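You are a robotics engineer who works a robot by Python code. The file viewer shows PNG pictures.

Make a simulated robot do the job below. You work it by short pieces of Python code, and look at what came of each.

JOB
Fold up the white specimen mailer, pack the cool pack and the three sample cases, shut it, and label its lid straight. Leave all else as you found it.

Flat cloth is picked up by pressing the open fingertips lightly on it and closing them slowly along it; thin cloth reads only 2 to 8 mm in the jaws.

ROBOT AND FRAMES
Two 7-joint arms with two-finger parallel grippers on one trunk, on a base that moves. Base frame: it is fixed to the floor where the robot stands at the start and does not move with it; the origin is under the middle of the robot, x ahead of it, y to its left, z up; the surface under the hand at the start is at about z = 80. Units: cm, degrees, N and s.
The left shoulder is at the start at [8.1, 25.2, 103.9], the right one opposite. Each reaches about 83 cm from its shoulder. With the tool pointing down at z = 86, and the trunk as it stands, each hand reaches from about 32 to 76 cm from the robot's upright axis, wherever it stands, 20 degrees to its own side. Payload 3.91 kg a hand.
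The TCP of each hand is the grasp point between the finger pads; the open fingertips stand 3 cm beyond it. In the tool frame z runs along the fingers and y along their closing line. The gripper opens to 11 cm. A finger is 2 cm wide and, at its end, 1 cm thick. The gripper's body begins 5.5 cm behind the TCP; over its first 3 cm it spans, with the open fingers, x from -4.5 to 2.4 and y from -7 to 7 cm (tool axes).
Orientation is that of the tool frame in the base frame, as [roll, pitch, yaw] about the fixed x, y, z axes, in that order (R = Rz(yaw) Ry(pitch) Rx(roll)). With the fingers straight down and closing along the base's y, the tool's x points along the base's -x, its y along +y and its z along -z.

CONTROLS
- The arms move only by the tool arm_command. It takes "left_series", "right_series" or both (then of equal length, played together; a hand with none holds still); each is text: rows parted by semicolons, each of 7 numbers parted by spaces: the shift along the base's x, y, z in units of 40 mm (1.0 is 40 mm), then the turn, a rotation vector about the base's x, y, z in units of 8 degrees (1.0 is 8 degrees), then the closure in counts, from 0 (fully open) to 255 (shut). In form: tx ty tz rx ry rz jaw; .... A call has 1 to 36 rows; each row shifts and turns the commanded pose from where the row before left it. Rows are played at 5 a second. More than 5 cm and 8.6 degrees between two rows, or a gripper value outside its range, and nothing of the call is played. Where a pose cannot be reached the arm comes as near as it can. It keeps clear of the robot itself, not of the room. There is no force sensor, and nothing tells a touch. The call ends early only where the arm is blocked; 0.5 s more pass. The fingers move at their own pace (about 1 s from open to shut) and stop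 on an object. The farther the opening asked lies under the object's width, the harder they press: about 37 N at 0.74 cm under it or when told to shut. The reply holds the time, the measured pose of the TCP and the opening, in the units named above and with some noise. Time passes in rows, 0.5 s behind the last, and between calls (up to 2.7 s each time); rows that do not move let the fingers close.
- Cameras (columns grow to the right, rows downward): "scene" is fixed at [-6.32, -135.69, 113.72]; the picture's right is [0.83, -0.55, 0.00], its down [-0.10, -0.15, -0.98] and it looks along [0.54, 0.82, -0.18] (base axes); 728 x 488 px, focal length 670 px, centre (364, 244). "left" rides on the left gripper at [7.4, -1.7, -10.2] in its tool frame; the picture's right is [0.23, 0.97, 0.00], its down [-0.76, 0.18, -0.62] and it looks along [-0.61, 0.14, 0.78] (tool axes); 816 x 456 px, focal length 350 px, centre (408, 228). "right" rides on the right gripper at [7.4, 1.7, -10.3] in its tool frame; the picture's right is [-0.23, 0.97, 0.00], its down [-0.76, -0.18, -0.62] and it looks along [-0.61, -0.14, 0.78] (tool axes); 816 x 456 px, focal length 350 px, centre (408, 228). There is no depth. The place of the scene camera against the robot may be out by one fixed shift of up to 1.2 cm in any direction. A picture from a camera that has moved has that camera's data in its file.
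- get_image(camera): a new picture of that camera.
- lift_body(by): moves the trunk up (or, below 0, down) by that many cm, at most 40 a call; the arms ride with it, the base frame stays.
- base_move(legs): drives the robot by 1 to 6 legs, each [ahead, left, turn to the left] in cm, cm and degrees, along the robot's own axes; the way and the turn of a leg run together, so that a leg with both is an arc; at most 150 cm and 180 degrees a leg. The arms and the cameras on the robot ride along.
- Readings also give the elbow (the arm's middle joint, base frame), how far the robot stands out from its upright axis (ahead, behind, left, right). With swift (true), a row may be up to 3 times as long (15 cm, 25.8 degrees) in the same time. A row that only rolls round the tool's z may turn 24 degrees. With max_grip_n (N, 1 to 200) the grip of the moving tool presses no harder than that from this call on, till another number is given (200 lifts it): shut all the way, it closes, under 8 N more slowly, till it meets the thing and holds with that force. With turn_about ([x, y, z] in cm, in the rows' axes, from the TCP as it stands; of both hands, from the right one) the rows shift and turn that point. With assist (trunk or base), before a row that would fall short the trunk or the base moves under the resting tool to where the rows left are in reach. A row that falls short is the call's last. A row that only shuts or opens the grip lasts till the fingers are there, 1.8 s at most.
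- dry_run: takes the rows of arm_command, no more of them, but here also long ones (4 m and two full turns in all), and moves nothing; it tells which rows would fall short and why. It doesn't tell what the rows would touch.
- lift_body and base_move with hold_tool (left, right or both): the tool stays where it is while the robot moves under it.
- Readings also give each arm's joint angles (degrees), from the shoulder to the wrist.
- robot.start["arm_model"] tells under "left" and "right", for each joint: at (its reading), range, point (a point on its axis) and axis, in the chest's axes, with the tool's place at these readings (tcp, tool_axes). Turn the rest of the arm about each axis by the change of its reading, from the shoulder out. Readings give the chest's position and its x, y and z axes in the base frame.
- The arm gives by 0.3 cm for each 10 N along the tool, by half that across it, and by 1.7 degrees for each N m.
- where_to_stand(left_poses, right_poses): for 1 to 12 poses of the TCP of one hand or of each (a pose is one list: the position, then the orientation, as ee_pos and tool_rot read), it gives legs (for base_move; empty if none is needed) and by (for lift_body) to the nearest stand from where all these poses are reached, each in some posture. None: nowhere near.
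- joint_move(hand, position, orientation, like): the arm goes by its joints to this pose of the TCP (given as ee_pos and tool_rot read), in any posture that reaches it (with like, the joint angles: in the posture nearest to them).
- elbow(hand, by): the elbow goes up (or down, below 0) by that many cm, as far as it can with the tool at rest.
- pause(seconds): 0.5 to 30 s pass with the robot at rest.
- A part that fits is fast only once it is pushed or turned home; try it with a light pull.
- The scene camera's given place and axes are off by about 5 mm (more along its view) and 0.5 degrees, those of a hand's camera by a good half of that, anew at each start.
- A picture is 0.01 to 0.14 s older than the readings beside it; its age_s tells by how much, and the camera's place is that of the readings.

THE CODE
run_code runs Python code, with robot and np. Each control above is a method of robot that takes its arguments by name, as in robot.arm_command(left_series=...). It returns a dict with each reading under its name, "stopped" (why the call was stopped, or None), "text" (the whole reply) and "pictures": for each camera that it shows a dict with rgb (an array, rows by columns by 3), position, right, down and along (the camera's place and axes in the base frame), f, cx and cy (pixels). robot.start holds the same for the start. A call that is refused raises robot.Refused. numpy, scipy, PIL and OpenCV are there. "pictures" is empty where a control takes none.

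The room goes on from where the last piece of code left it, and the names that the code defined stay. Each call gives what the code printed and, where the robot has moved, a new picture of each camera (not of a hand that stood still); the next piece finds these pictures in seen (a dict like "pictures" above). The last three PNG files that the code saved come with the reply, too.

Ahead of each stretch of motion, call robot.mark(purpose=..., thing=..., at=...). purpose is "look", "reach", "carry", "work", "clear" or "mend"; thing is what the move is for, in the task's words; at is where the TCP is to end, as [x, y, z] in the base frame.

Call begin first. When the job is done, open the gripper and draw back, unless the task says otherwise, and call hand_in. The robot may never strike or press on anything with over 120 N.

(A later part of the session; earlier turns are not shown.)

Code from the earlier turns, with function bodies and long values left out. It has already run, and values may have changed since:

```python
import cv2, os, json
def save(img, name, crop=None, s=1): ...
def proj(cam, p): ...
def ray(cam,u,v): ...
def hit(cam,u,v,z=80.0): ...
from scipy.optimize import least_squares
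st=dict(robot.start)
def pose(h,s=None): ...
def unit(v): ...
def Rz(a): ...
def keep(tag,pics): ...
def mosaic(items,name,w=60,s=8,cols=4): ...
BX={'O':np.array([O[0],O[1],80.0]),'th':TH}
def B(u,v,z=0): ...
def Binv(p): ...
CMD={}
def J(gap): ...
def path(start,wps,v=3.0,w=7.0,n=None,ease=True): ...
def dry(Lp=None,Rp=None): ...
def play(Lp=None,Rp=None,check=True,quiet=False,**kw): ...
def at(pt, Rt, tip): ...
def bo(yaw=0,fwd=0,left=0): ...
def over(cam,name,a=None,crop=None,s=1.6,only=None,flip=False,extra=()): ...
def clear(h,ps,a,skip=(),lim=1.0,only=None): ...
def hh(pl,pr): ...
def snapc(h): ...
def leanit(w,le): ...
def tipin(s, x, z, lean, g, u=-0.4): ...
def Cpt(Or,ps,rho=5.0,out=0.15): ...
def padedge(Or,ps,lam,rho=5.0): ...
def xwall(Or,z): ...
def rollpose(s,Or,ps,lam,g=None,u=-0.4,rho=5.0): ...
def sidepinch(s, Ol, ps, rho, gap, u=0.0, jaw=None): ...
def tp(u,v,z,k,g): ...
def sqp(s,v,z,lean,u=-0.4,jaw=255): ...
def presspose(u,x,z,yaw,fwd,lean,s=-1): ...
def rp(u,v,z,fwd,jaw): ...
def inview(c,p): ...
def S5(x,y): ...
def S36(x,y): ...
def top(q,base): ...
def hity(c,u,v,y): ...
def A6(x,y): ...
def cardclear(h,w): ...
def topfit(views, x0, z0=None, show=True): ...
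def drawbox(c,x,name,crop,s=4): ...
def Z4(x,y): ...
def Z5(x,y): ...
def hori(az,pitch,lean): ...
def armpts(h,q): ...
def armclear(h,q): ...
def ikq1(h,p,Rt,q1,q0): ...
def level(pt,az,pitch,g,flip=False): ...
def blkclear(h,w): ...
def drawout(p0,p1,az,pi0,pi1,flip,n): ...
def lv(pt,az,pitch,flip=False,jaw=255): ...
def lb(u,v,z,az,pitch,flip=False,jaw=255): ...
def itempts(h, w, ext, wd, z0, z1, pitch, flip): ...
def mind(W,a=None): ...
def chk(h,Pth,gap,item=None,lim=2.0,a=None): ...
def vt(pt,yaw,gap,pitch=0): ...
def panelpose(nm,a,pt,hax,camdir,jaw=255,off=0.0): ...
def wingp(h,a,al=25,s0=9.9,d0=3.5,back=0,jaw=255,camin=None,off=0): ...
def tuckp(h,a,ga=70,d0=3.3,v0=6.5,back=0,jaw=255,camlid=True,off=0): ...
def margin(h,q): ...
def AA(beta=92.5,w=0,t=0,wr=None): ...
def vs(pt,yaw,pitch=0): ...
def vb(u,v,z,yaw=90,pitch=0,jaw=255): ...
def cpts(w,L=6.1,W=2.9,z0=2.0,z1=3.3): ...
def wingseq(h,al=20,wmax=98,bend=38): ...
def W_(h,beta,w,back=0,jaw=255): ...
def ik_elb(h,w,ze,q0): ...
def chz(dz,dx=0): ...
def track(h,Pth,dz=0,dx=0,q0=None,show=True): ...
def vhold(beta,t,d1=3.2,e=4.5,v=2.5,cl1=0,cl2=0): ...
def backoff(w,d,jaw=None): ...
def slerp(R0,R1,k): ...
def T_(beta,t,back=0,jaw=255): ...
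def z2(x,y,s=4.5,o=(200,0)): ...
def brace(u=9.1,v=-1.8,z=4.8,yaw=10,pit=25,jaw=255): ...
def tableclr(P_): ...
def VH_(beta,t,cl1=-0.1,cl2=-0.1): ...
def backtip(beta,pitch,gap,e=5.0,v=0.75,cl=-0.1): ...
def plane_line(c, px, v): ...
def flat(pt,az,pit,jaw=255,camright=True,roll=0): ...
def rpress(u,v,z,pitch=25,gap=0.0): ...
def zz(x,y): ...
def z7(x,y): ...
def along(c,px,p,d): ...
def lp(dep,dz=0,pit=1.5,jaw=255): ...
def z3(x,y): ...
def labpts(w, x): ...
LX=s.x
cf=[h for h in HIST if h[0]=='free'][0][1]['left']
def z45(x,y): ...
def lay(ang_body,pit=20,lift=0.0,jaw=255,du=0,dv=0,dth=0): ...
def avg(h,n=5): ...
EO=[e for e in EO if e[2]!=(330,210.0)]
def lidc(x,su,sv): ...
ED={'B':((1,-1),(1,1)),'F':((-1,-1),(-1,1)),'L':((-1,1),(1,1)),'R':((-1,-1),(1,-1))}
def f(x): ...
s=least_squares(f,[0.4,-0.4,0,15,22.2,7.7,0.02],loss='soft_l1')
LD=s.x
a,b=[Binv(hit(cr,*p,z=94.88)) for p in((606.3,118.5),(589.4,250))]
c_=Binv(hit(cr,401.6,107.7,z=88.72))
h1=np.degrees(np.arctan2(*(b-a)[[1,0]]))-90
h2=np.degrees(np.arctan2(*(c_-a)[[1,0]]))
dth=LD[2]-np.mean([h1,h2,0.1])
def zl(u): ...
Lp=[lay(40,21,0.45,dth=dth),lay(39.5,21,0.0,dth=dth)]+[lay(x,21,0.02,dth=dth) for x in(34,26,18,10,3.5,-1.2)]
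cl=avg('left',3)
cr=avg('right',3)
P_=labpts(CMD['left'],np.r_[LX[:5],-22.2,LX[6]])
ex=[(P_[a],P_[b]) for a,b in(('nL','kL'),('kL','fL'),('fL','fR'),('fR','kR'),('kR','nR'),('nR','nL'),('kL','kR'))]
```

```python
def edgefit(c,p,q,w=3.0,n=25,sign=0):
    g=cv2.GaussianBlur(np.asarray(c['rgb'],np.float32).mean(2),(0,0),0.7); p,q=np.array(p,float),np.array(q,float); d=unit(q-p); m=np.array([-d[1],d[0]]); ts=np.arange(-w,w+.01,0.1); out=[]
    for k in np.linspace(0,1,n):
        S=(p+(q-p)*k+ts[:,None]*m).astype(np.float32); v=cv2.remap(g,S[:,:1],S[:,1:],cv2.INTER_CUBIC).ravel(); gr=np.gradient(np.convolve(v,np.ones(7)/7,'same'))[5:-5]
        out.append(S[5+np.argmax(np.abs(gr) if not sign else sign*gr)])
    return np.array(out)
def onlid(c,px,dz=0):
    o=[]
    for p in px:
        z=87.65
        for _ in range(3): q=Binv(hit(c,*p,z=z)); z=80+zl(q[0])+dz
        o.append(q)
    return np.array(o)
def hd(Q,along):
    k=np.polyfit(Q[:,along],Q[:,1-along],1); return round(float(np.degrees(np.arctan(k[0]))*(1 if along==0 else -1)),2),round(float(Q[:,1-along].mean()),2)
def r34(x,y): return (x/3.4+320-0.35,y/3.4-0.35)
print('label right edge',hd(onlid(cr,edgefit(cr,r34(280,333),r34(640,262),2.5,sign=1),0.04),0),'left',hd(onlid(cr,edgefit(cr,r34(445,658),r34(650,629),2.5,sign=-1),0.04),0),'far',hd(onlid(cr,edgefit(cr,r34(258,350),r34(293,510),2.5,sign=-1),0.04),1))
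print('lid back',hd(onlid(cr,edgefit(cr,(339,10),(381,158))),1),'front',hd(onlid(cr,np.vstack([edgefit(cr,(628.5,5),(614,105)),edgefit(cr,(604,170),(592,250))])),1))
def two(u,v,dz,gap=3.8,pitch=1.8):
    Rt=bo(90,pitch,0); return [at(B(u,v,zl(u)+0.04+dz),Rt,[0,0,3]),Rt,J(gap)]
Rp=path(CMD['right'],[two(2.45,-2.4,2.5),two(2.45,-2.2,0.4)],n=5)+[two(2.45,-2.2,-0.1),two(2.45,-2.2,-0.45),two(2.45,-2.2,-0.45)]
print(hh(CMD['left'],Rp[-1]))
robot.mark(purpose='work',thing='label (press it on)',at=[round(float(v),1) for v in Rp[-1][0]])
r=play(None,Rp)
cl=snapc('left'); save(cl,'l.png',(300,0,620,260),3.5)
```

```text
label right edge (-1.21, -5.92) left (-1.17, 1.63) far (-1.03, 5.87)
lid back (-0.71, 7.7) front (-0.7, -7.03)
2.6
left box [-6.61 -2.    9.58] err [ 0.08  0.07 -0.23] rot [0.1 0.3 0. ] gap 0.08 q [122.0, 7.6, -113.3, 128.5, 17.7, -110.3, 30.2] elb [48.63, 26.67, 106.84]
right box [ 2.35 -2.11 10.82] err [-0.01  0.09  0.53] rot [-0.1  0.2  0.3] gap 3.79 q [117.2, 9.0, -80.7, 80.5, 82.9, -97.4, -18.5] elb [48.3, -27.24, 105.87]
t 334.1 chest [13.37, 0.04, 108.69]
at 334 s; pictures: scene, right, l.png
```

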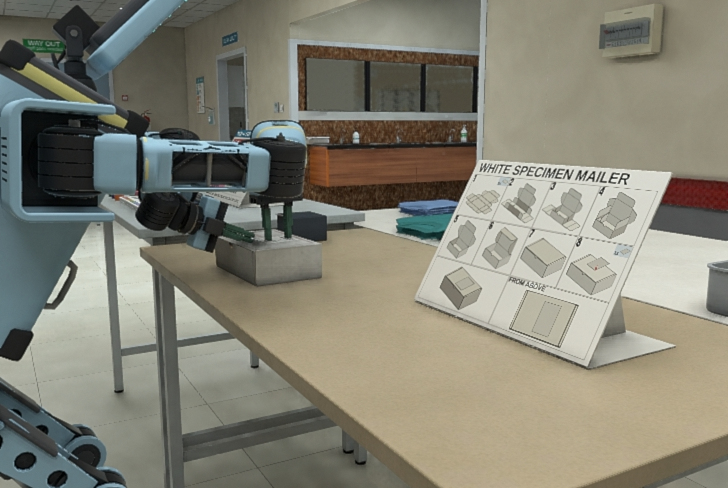

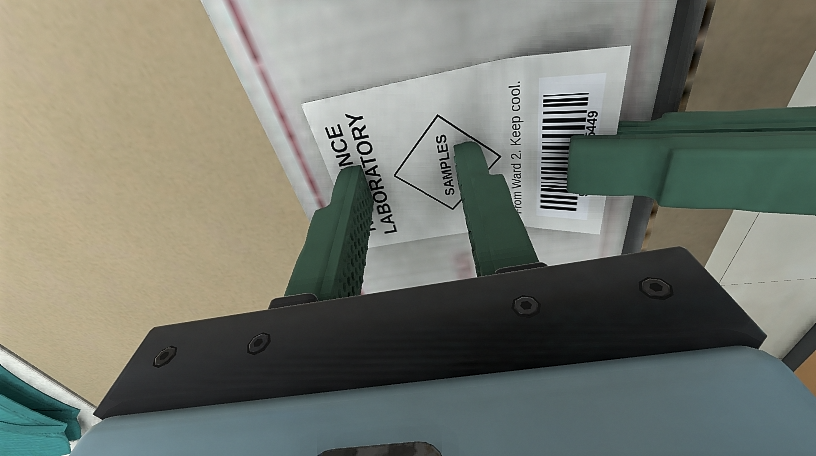

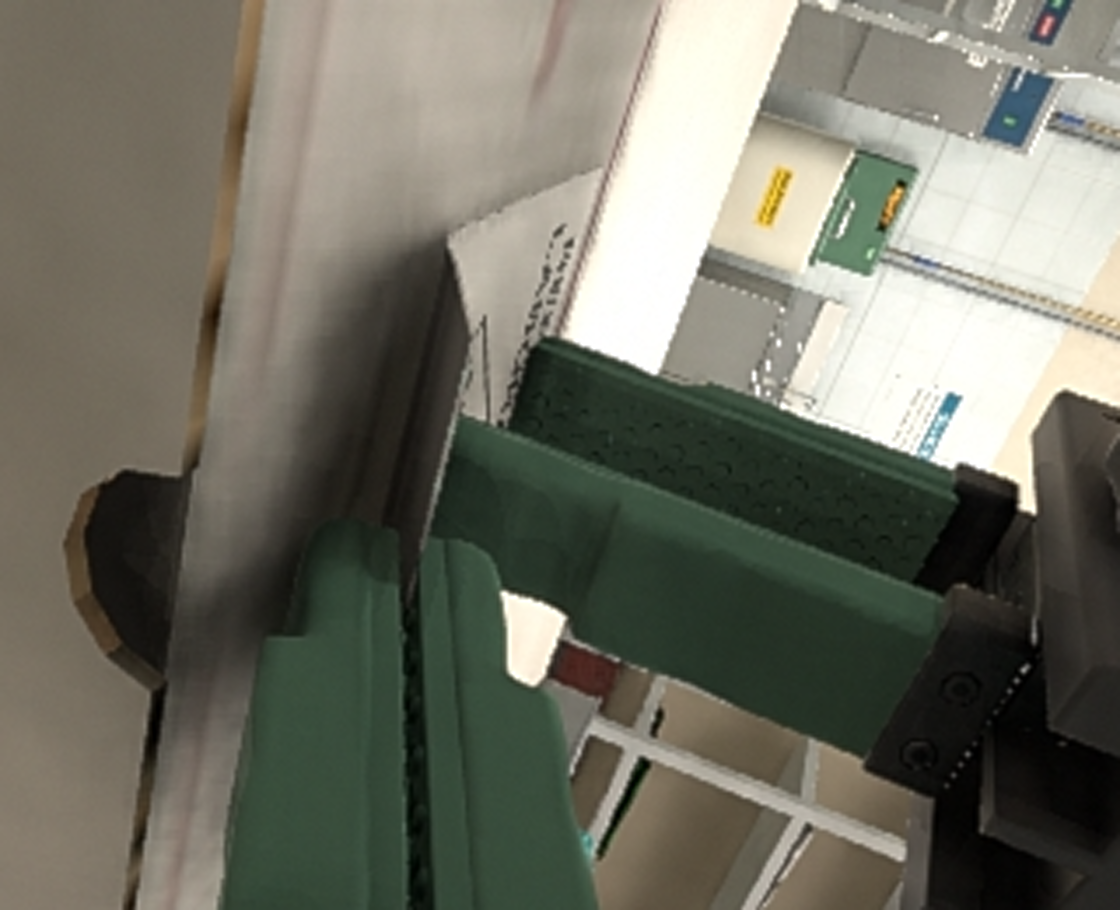

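```python
w=CMD['left']; up=w[1][:,1]; ax=w[1][:,2]; tip=w[0]+3*ax
def lf(tp,pit,gap,az=0): return flat(tp,BX['th']+dth+az,pit,J(gap),camright=False)
Lp=[lf(tip+0.2*up,21,0.6),lf(tip+0.4*up-0.4*ax,21.5,1.0),lf(tip+0.45*up-1.3*ax,24,1.0),lf(tip+0.5*up-2.3*ax,28,1.0)]
park=lf(np.array([52,26,99.]),40,8,-5)
Lp+=path(Lp[-1],[lf(B(-7.5,3,12.5),36,2.5,-5),park],v=3.5)
print(dry(Lp,None),[hh(x,CMD['right']) for x in Lp[:8]],[clear('left',x,AA(-1.5,90,90),lim=0.6) for x in Lp[:6]])
robot.mark(purpose='clear',thing='label',at=[round(float(v),1) for v in Lp[-1][0]])
r=play(Lp,None)
cr=avg('right',3); keep('tabfree',{'right':cr}); save(cr,'r.png',(280,20,700,280),3)
```

```text
left hand would fall short: row 7, 8, 9, 10, 11, 12, 13 (row 7: joint 4 at its end (1 is at the shoulder); short by 1.5 cm and 1.0 degrees; the last pose is in reach with the trunk moved by -15.0 cm; with assist the robot looks for a place from which the rows are in reach) [2.3, 2.5, 3.3, 4.1, 4.1, 3.6, 3.6, 5.7] [[('f-', 'lid', 0.4)], [], [], [], [], []]
DRY: left hand would fall short: row 7, 8, 9, 10, 11, 12, 13 (row 7: joint 4 at its end (1 is at the shoulder); short by 1.5 cm and 1.0 degrees; the last pose is in reach with the trunk moved by -15.0 cm; with assist the robot looks for a place from which the rows are in reach)
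Traceback (most recent call last):
  File "code220", line 8, in <module>
    r=play(Lp,None)
  File "code15", line 51, in play
    if t!='every row is in reach': print('DRY:',t); raise SystemExit
                                                    ^^^^^^^^^^^^^^^^
SystemExit
at 334 s; pictures: scene
```

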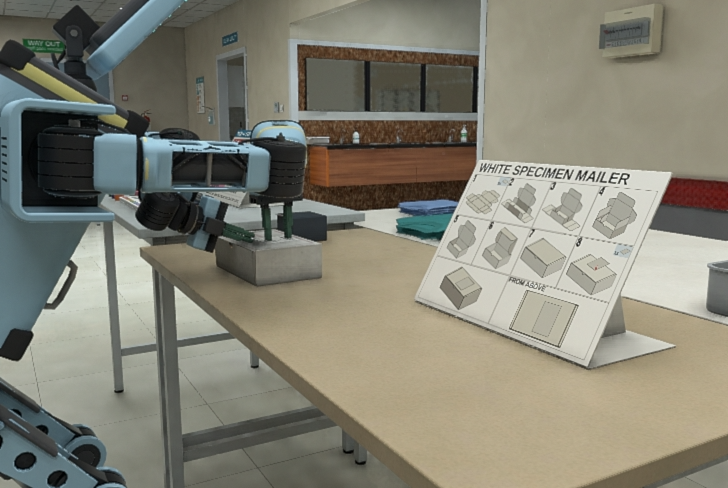

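```python
Lp=Lp[:4]; park=lf(np.array([65,28,97.]),33,8,-8)
Lp+=path(Lp[-1],[lf(B(-6.8,4,11),29,2,-4),lf(B(-3,14,13.5),31,4.5,-6),park],v=3.5)
print(dry(Lp,None),[hh(x,CMD['right']) for x in Lp],[clear('left',x,AA(-1.5,90,90),lim=0.6) for x in Lp[:8]])
assert min(hh(x,CMD['right']) for x in Lp)>2
robot.mark(purpose='clear',thing='label',at=[round(float(v),1) for v in Lp[-1][0]])
r=play(Lp,None)
cr=avg('right',3); keep('tabfree',{'right':cr}); save(cr,'r.png',(280,20,700,280),3)
```

```text
left hand would fall short: row 7, 8, 9, 10, 11 (row 7: joint 4 at its end (1 is at the shoulder); short by 1.4 cm and 1.0 degrees; another posture of the arm reaches the last pose; with assist the robot looks for a place from which the rows are in reach) [2.3, 2.5, 3.3, 4.1, 4.5, 4.2, 4.2, 5.6, 8.0, 9.3, 11.4, 12.9, 14.7, 16.6, 17.6] [[('f-', 'lid', 0.4)], [], [], [], [], [], [], []]
DRY: left hand would fall short: row 7, 8, 9, 10, 11 (row 7: joint 4 at its end (1 is at the shoulder); short by 1.4 cm and 1.0 degrees; another posture of the arm reaches the last pose; with assist the robot looks for a place from which the rows are in reach)
Traceback (most recent call last):
  File "code221", line 6, in <module>
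    r=play(Lp,None)
  File "code15", line 51, in play
    if t!='every row is in reach': print('DRY:',t); raise SystemExit
                                                    ^^^^^^^^^^^^^^^^
SystemExit
at 334 s; pictures: scene
```

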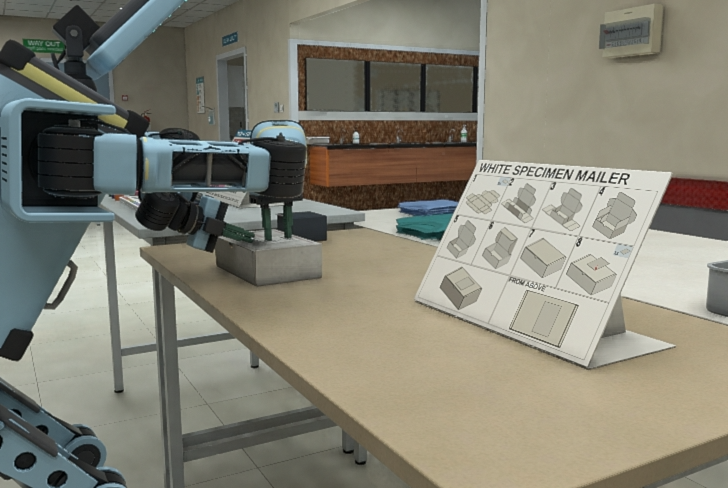

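```python
Lp=Lp[:3]+[lf(tip+0.55*up-2.2*ax,26,1.0)]; park=lf(np.array([68,27,95.]),25,8,-8)
Lp+=path(Lp[-1],[lf(B(-5.6,2.5,10.8),24,1.6,-2),lf(B(-2,7.5,11.3),22,3,-4),lf(B(3.5,15,12.5),22,5,-6),park],v=3.5)
print(dry(Lp,None),[hh(x,CMD['right']) for x in Lp],[clear('left',x,AA(-1.5,90,90),lim=0.8) for x in Lp],blkclear('left',park))
assert min(hh(x,CMD['right']) for x in Lp)>2
robot.mark(purpose='clear',thing='label',at=[round(float(v),1) for v in Lp[-1][0]])
r=play(Lp,None)
cr=avg('right',3); keep('tabfree',{'right':cr}); save(cr,'r.png',(280,20,700,280),3)
```

```text
every row is in reach [2.3, 2.5, 3.3, 4.0, 4.0, 3.6, 3.0, 4.4, 4.8, 6.5, 9.1, 11.6, 13.7, 16.0, 17.3] [[('f-', 'lid', 0.4)], [('f-', 'lid', 0.6)], [], [], [], [], [], [], [], [], [], [], [], [], []] {'f+': 15.9, 'f-': 14.4, 'body': 21.5, 'cam': 23.8, 'wrist': 28.5}
left box [ 5.54 25.23 16.32] err [ 0.16 -0.01  0.05] rot [ 0.1 -0.  -0.2] gap 7.95 q [144.8, 65.3, -122.6, 127.4, 21.5, -47.4, -2.9] elb [30.77, 54.27, 112.34]
right box [ 2.35 -2.11 10.79] err [-0.01  0.09  0.5 ] rot [-0.1  0.   0.3] gap 3.81 q [118.4, 9.1, -81.3, 80.7, 83.8, -97.1, -18.3] elb [48.36, -27.67, 105.77]
t 337.5 chest [13.4, 0.04, 108.37]
at 338 s; pictures: scene, left, r.png
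```

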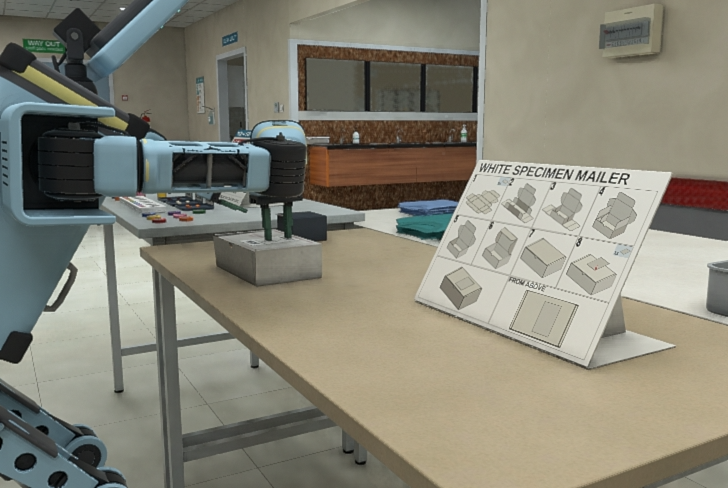

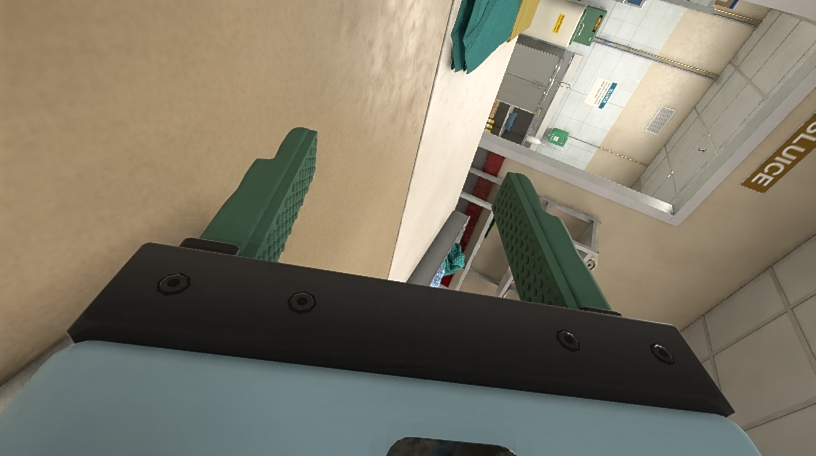

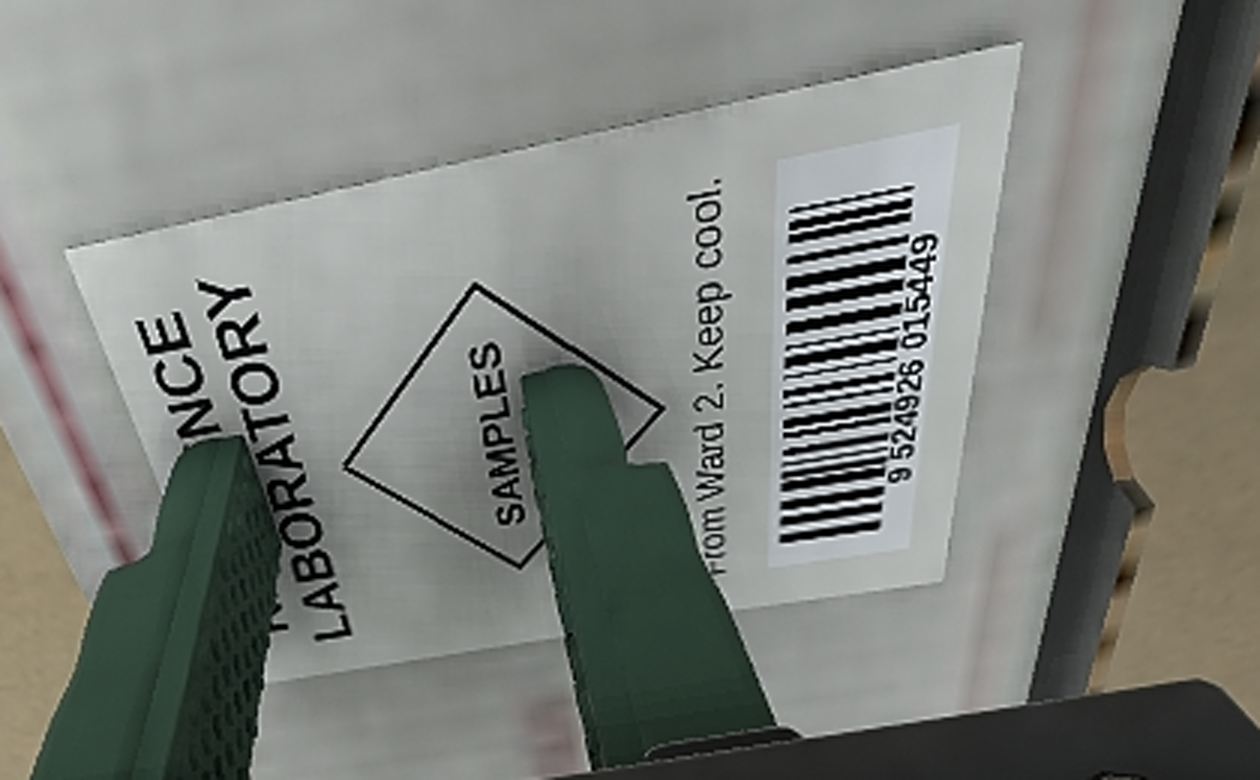

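```python
Rp=[two(2.45,-2.2,0.4),two(1.6,-2.2,1.2,3.3),two(-0.6,-2.2,1.6,2.6,2),two(-2.7,-2.2,1.3,1.8,2.2),two(-3.4,-2.2,0.5,1.8,2.2),two(-3.45,-2.2,-0.15,1.8,2.2),two(-3.45,-2.2,-0.65,1.8,2.2),two(-3.45,-2.2,-0.65,1.8,2.2)]
robot.mark(purpose='work',thing='label (press its tab on)',at=[round(float(v),1) for v in Rp[-1][0]])
r=play(None,Rp)
cr=avg('right',3); keep('tabpress',{'right':cr}); save(cr,'r.png',(100,20,600,300),2.6)
```

```text
left box [ 5.51 25.19 16.3 ] err [ 0.13 -0.05  0.03] rot [ 0.1  0.1 -0.1] gap 7.95 q [144.2, 65.1, -122.7, 127.3, 20.8, -47.5, -2.3] elb [30.77, 54.17, 112.31]
right box [-3.59 -2.19 10.5 ] err [-0.03  0.02  0.6 ] rot [ 0.1  0.1 -0.3] gap 1.77 q [116.8, 12.5, -81.2, 95.5, 84.1, -97.8, -6.6] elb [48.42, -29.76, 105.38]
t 339.4 chest [13.31, 0.01, 108.52]
at 339 s; pictures: scene, right, r.png
```

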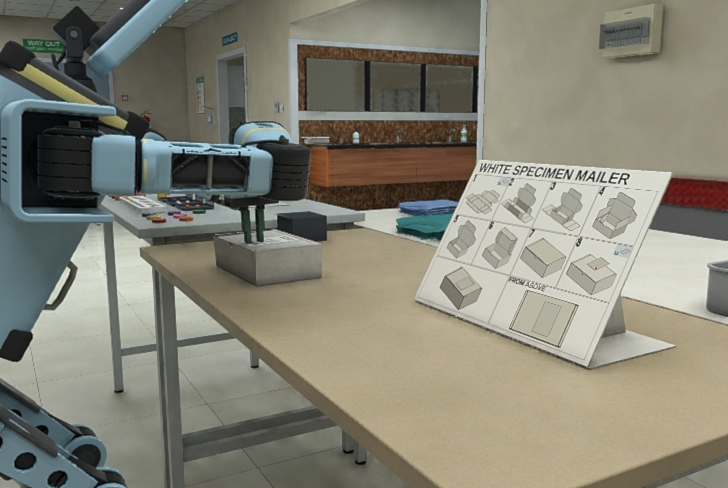

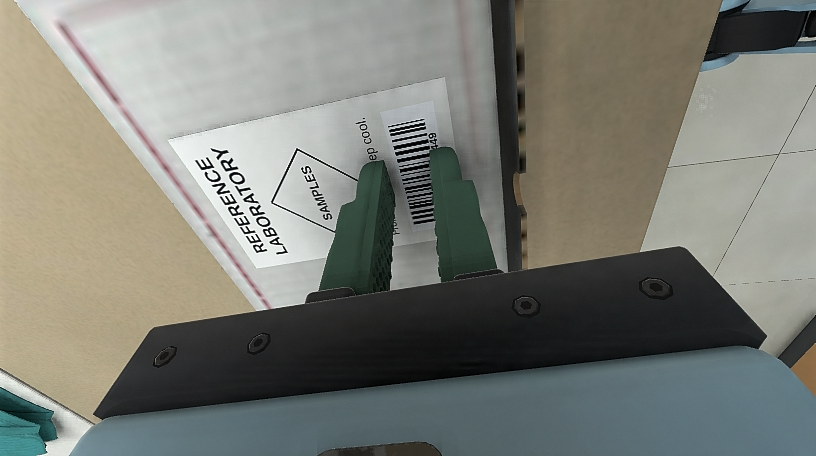

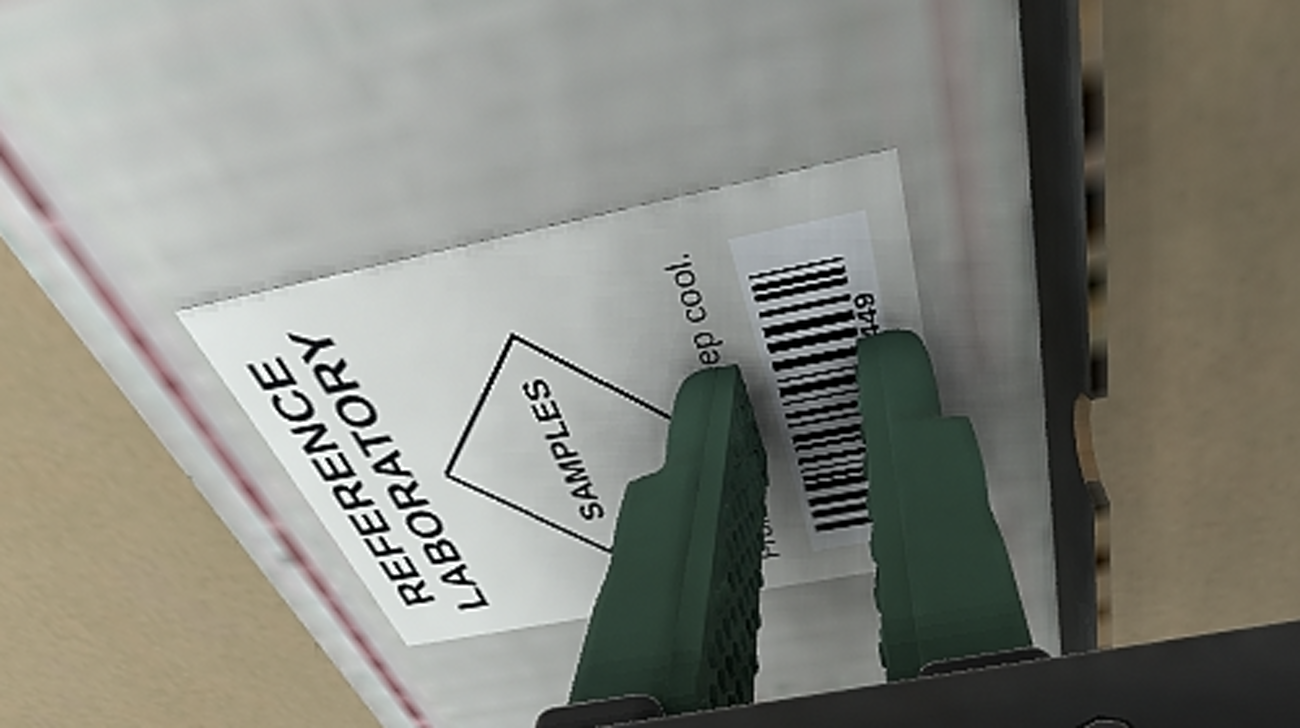

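```python
def r26(x,y): return (x/2.6+100-0.31,y/2.6+20-0.31)
print('before: far edge',hd(onlid(cr,edgefit(cr,r26(195,335),r26(395,620),2.5),0.04),1),'lid back',hd(onlid(cr,edgefit(cr,r26(10,248),r26(360,700),3)),1),'right edge',hd(onlid(cr,edgefit(cr,r26(200,307),r26(870,156),2.5,sign=1),0.04),0))
Rp=[two(-3.45,-2.2,-0.32,1.8,2.2),two(-3.7,-2.2,-0.3,1.8,2.2),two(-3.95,-2.2,-0.3,1.8,2.2),two(-3.95,-2.2,0.5,1.8,2.2)]
fin=[B(-0.5,-9,27),bo(90,8,0),J(10)]
Rp+=path(Rp[-1],[two(-3.4,-2.8,4,3.5,3),fin],v=3.2)
robot.mark(purpose='work',thing='label (light pull to check it)',at=[round(float(v),1) for v in Rp[2][0]])
r=play(None,Rp[:3],quiet=True); print(st['right_ee_pos'],(pose('right')[0]-CMD['right'][0]).round(2))
c1=avg('right',3); save(c1,'r0.png',(100,20,600,300),2.6)
robot.mark(purpose='clear',thing='label',at=[round(float(v),1) for v in fin[0]])
r=play(None,Rp[3:])
cr=avg('right',5); keep('final',{'right':cr}); save(cr,'r.png',(240,40,620,300),3.4)
```

```text
before: far edge (-0.29, 5.21) lid back (-0.17, 6.92) right edge (-0.5, -6.07)
[55.25, 0.35, 90.49] [-0.07  0.13  0.25]
left box [ 5.49 25.11 16.25] err [ 0.11 -0.13 -0.02] rot [ 0.1  0.1 -0.1] gap 7.95 q [143.7, 65.4, -121.7, 127.4, 21.3, -47.7, -3.1] elb [30.57, 54.34, 111.89]
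right box [-0.51 -8.89 26.97] err [-0.01  0.11 -0.03] rot [ 0.1 -0.  -0. ] gap 9.97 q [139.9, 21.0, -82.1, 92.3, 100.3, -101.2, -15.9] elb [45.29, -34.11, 117.98]
t 342.5 chest [13.48, 0.02, 108.38]
at 342 s; pictures: scene, right, r0.png, r.png
```

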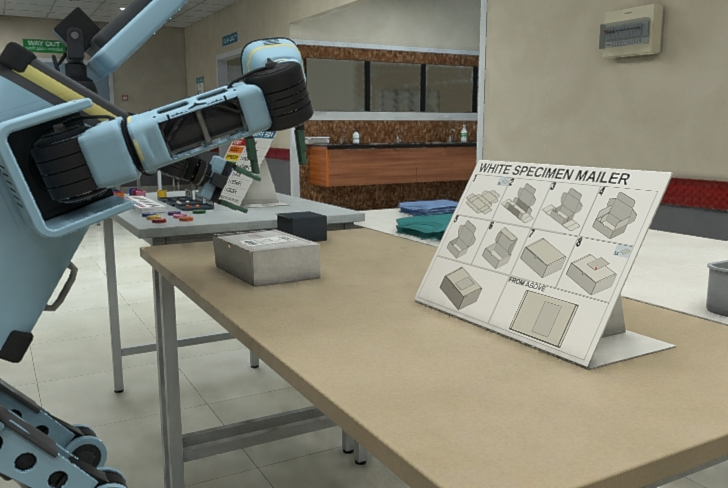

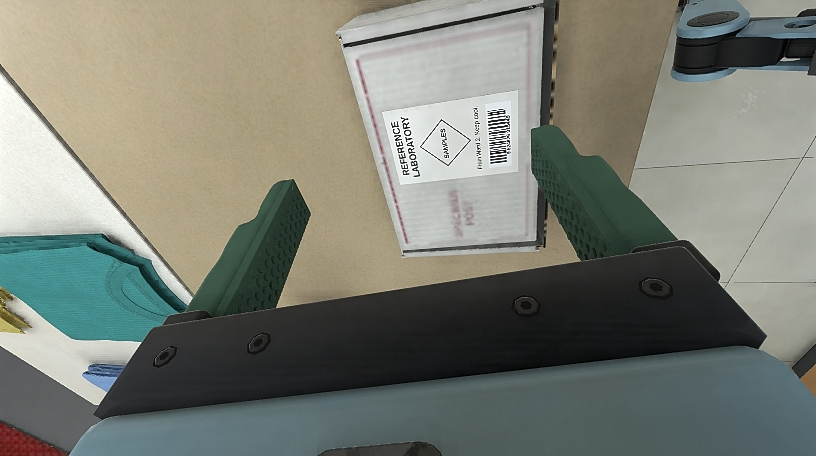

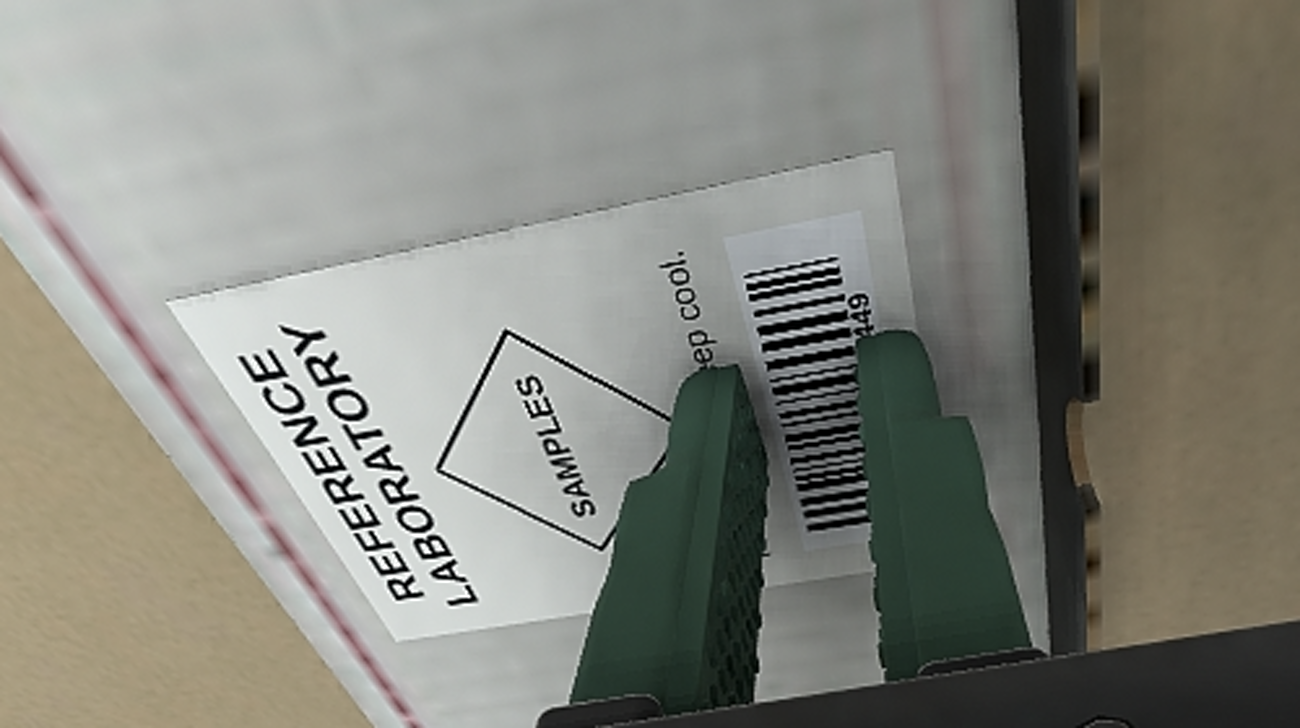

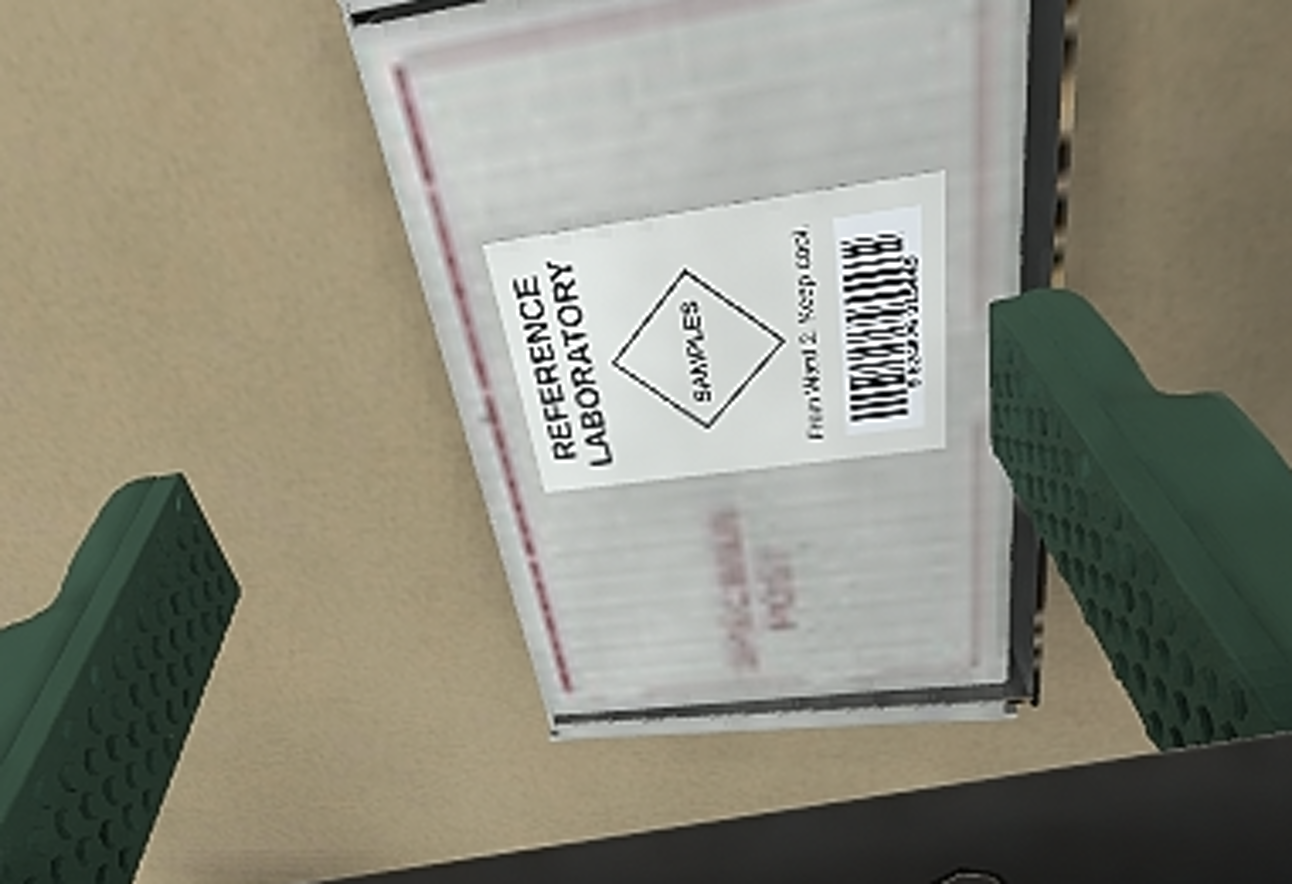

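```python
from PIL import Image
for cam in ["scene","left","right"]:
    r = robot.get_image(camera=cam)
    p = r["pictures"][cam]
    im = Image.fromarray(np.asarray(p["rgb"]).astype(np.uint8))
    im = im.resize((im.width*2, im.height*2), Image.LANCZOS)
    im.save(f"final_{cam}.png")
print(r["text"][:1500])
```

```text
taken
at 342 s; pictures: final_scene.png, final_left.png, final_right.png
```

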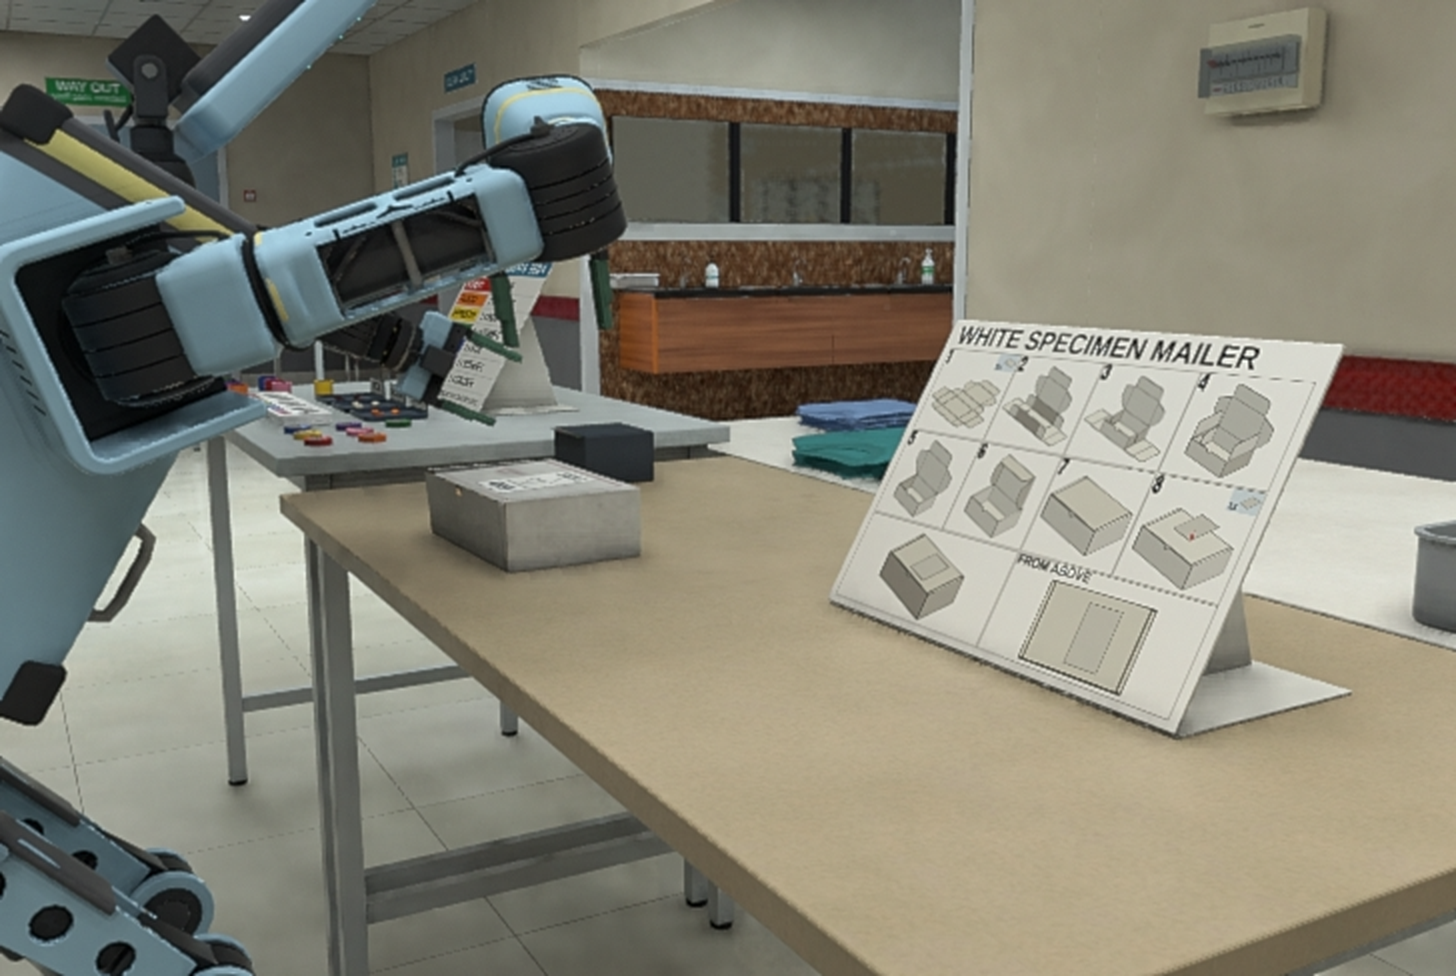

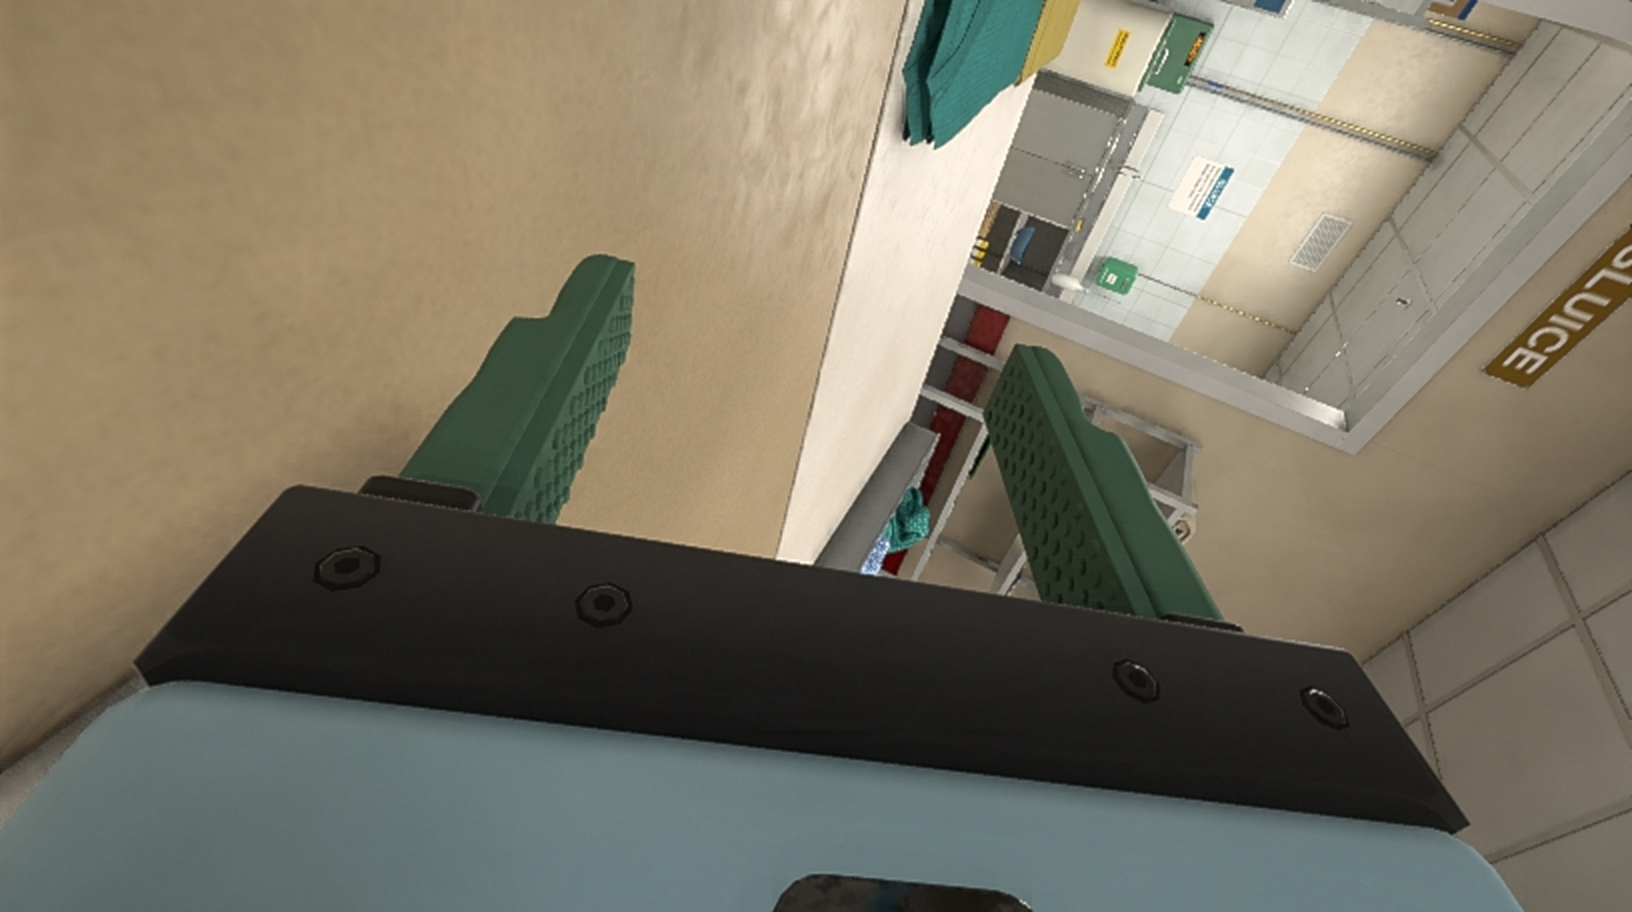

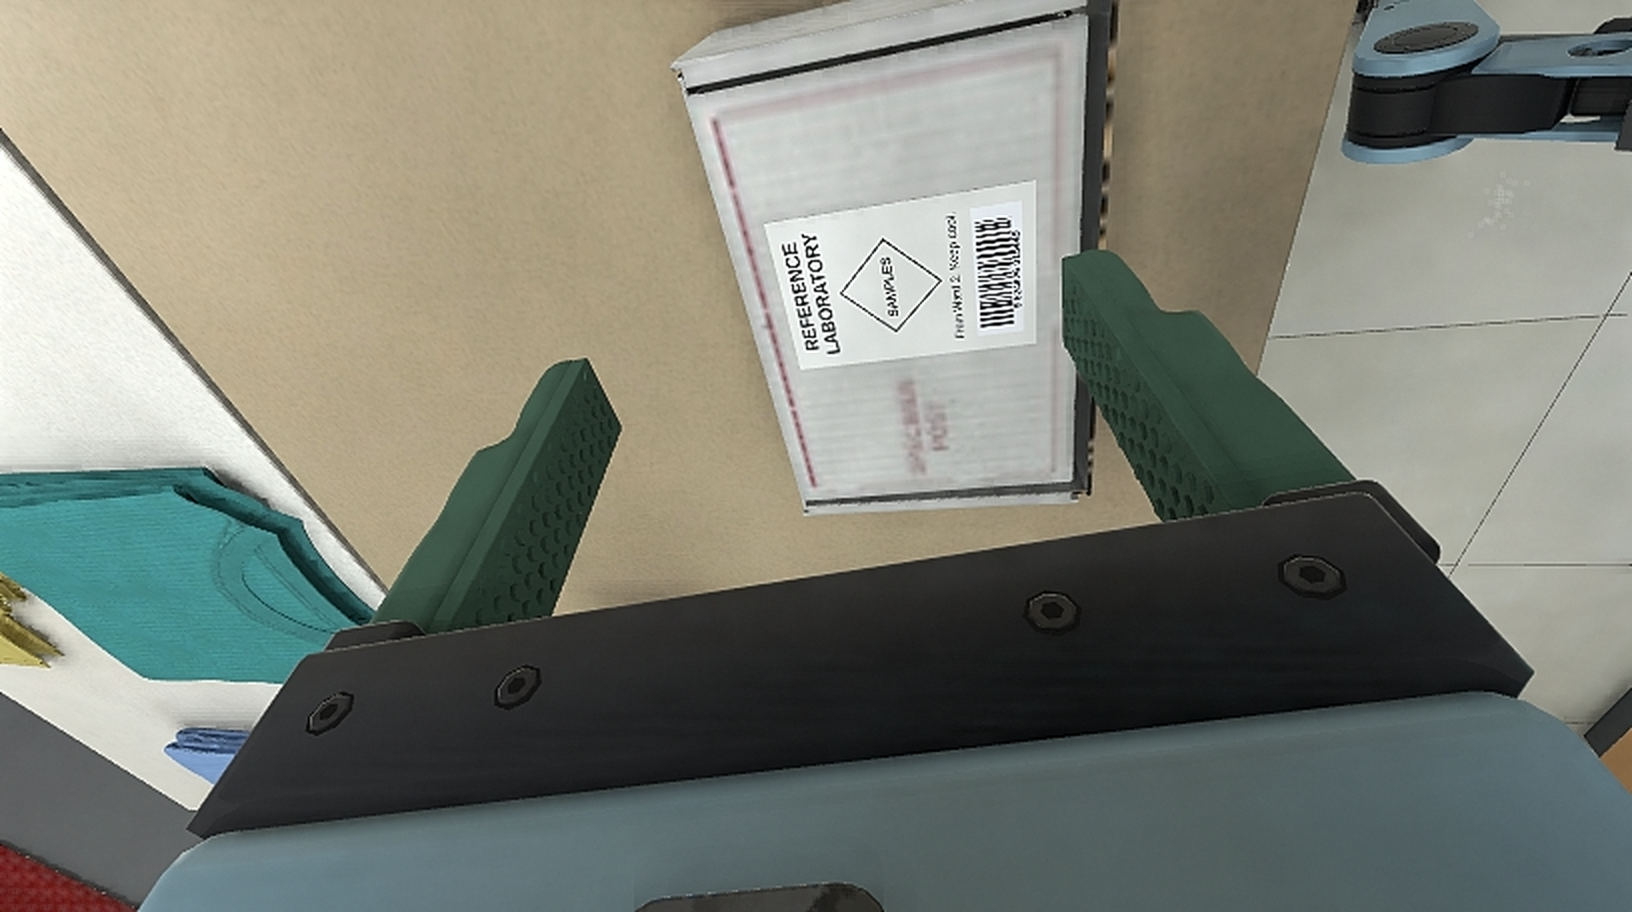

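Request:
hand_in()

```text
Handed in.
```

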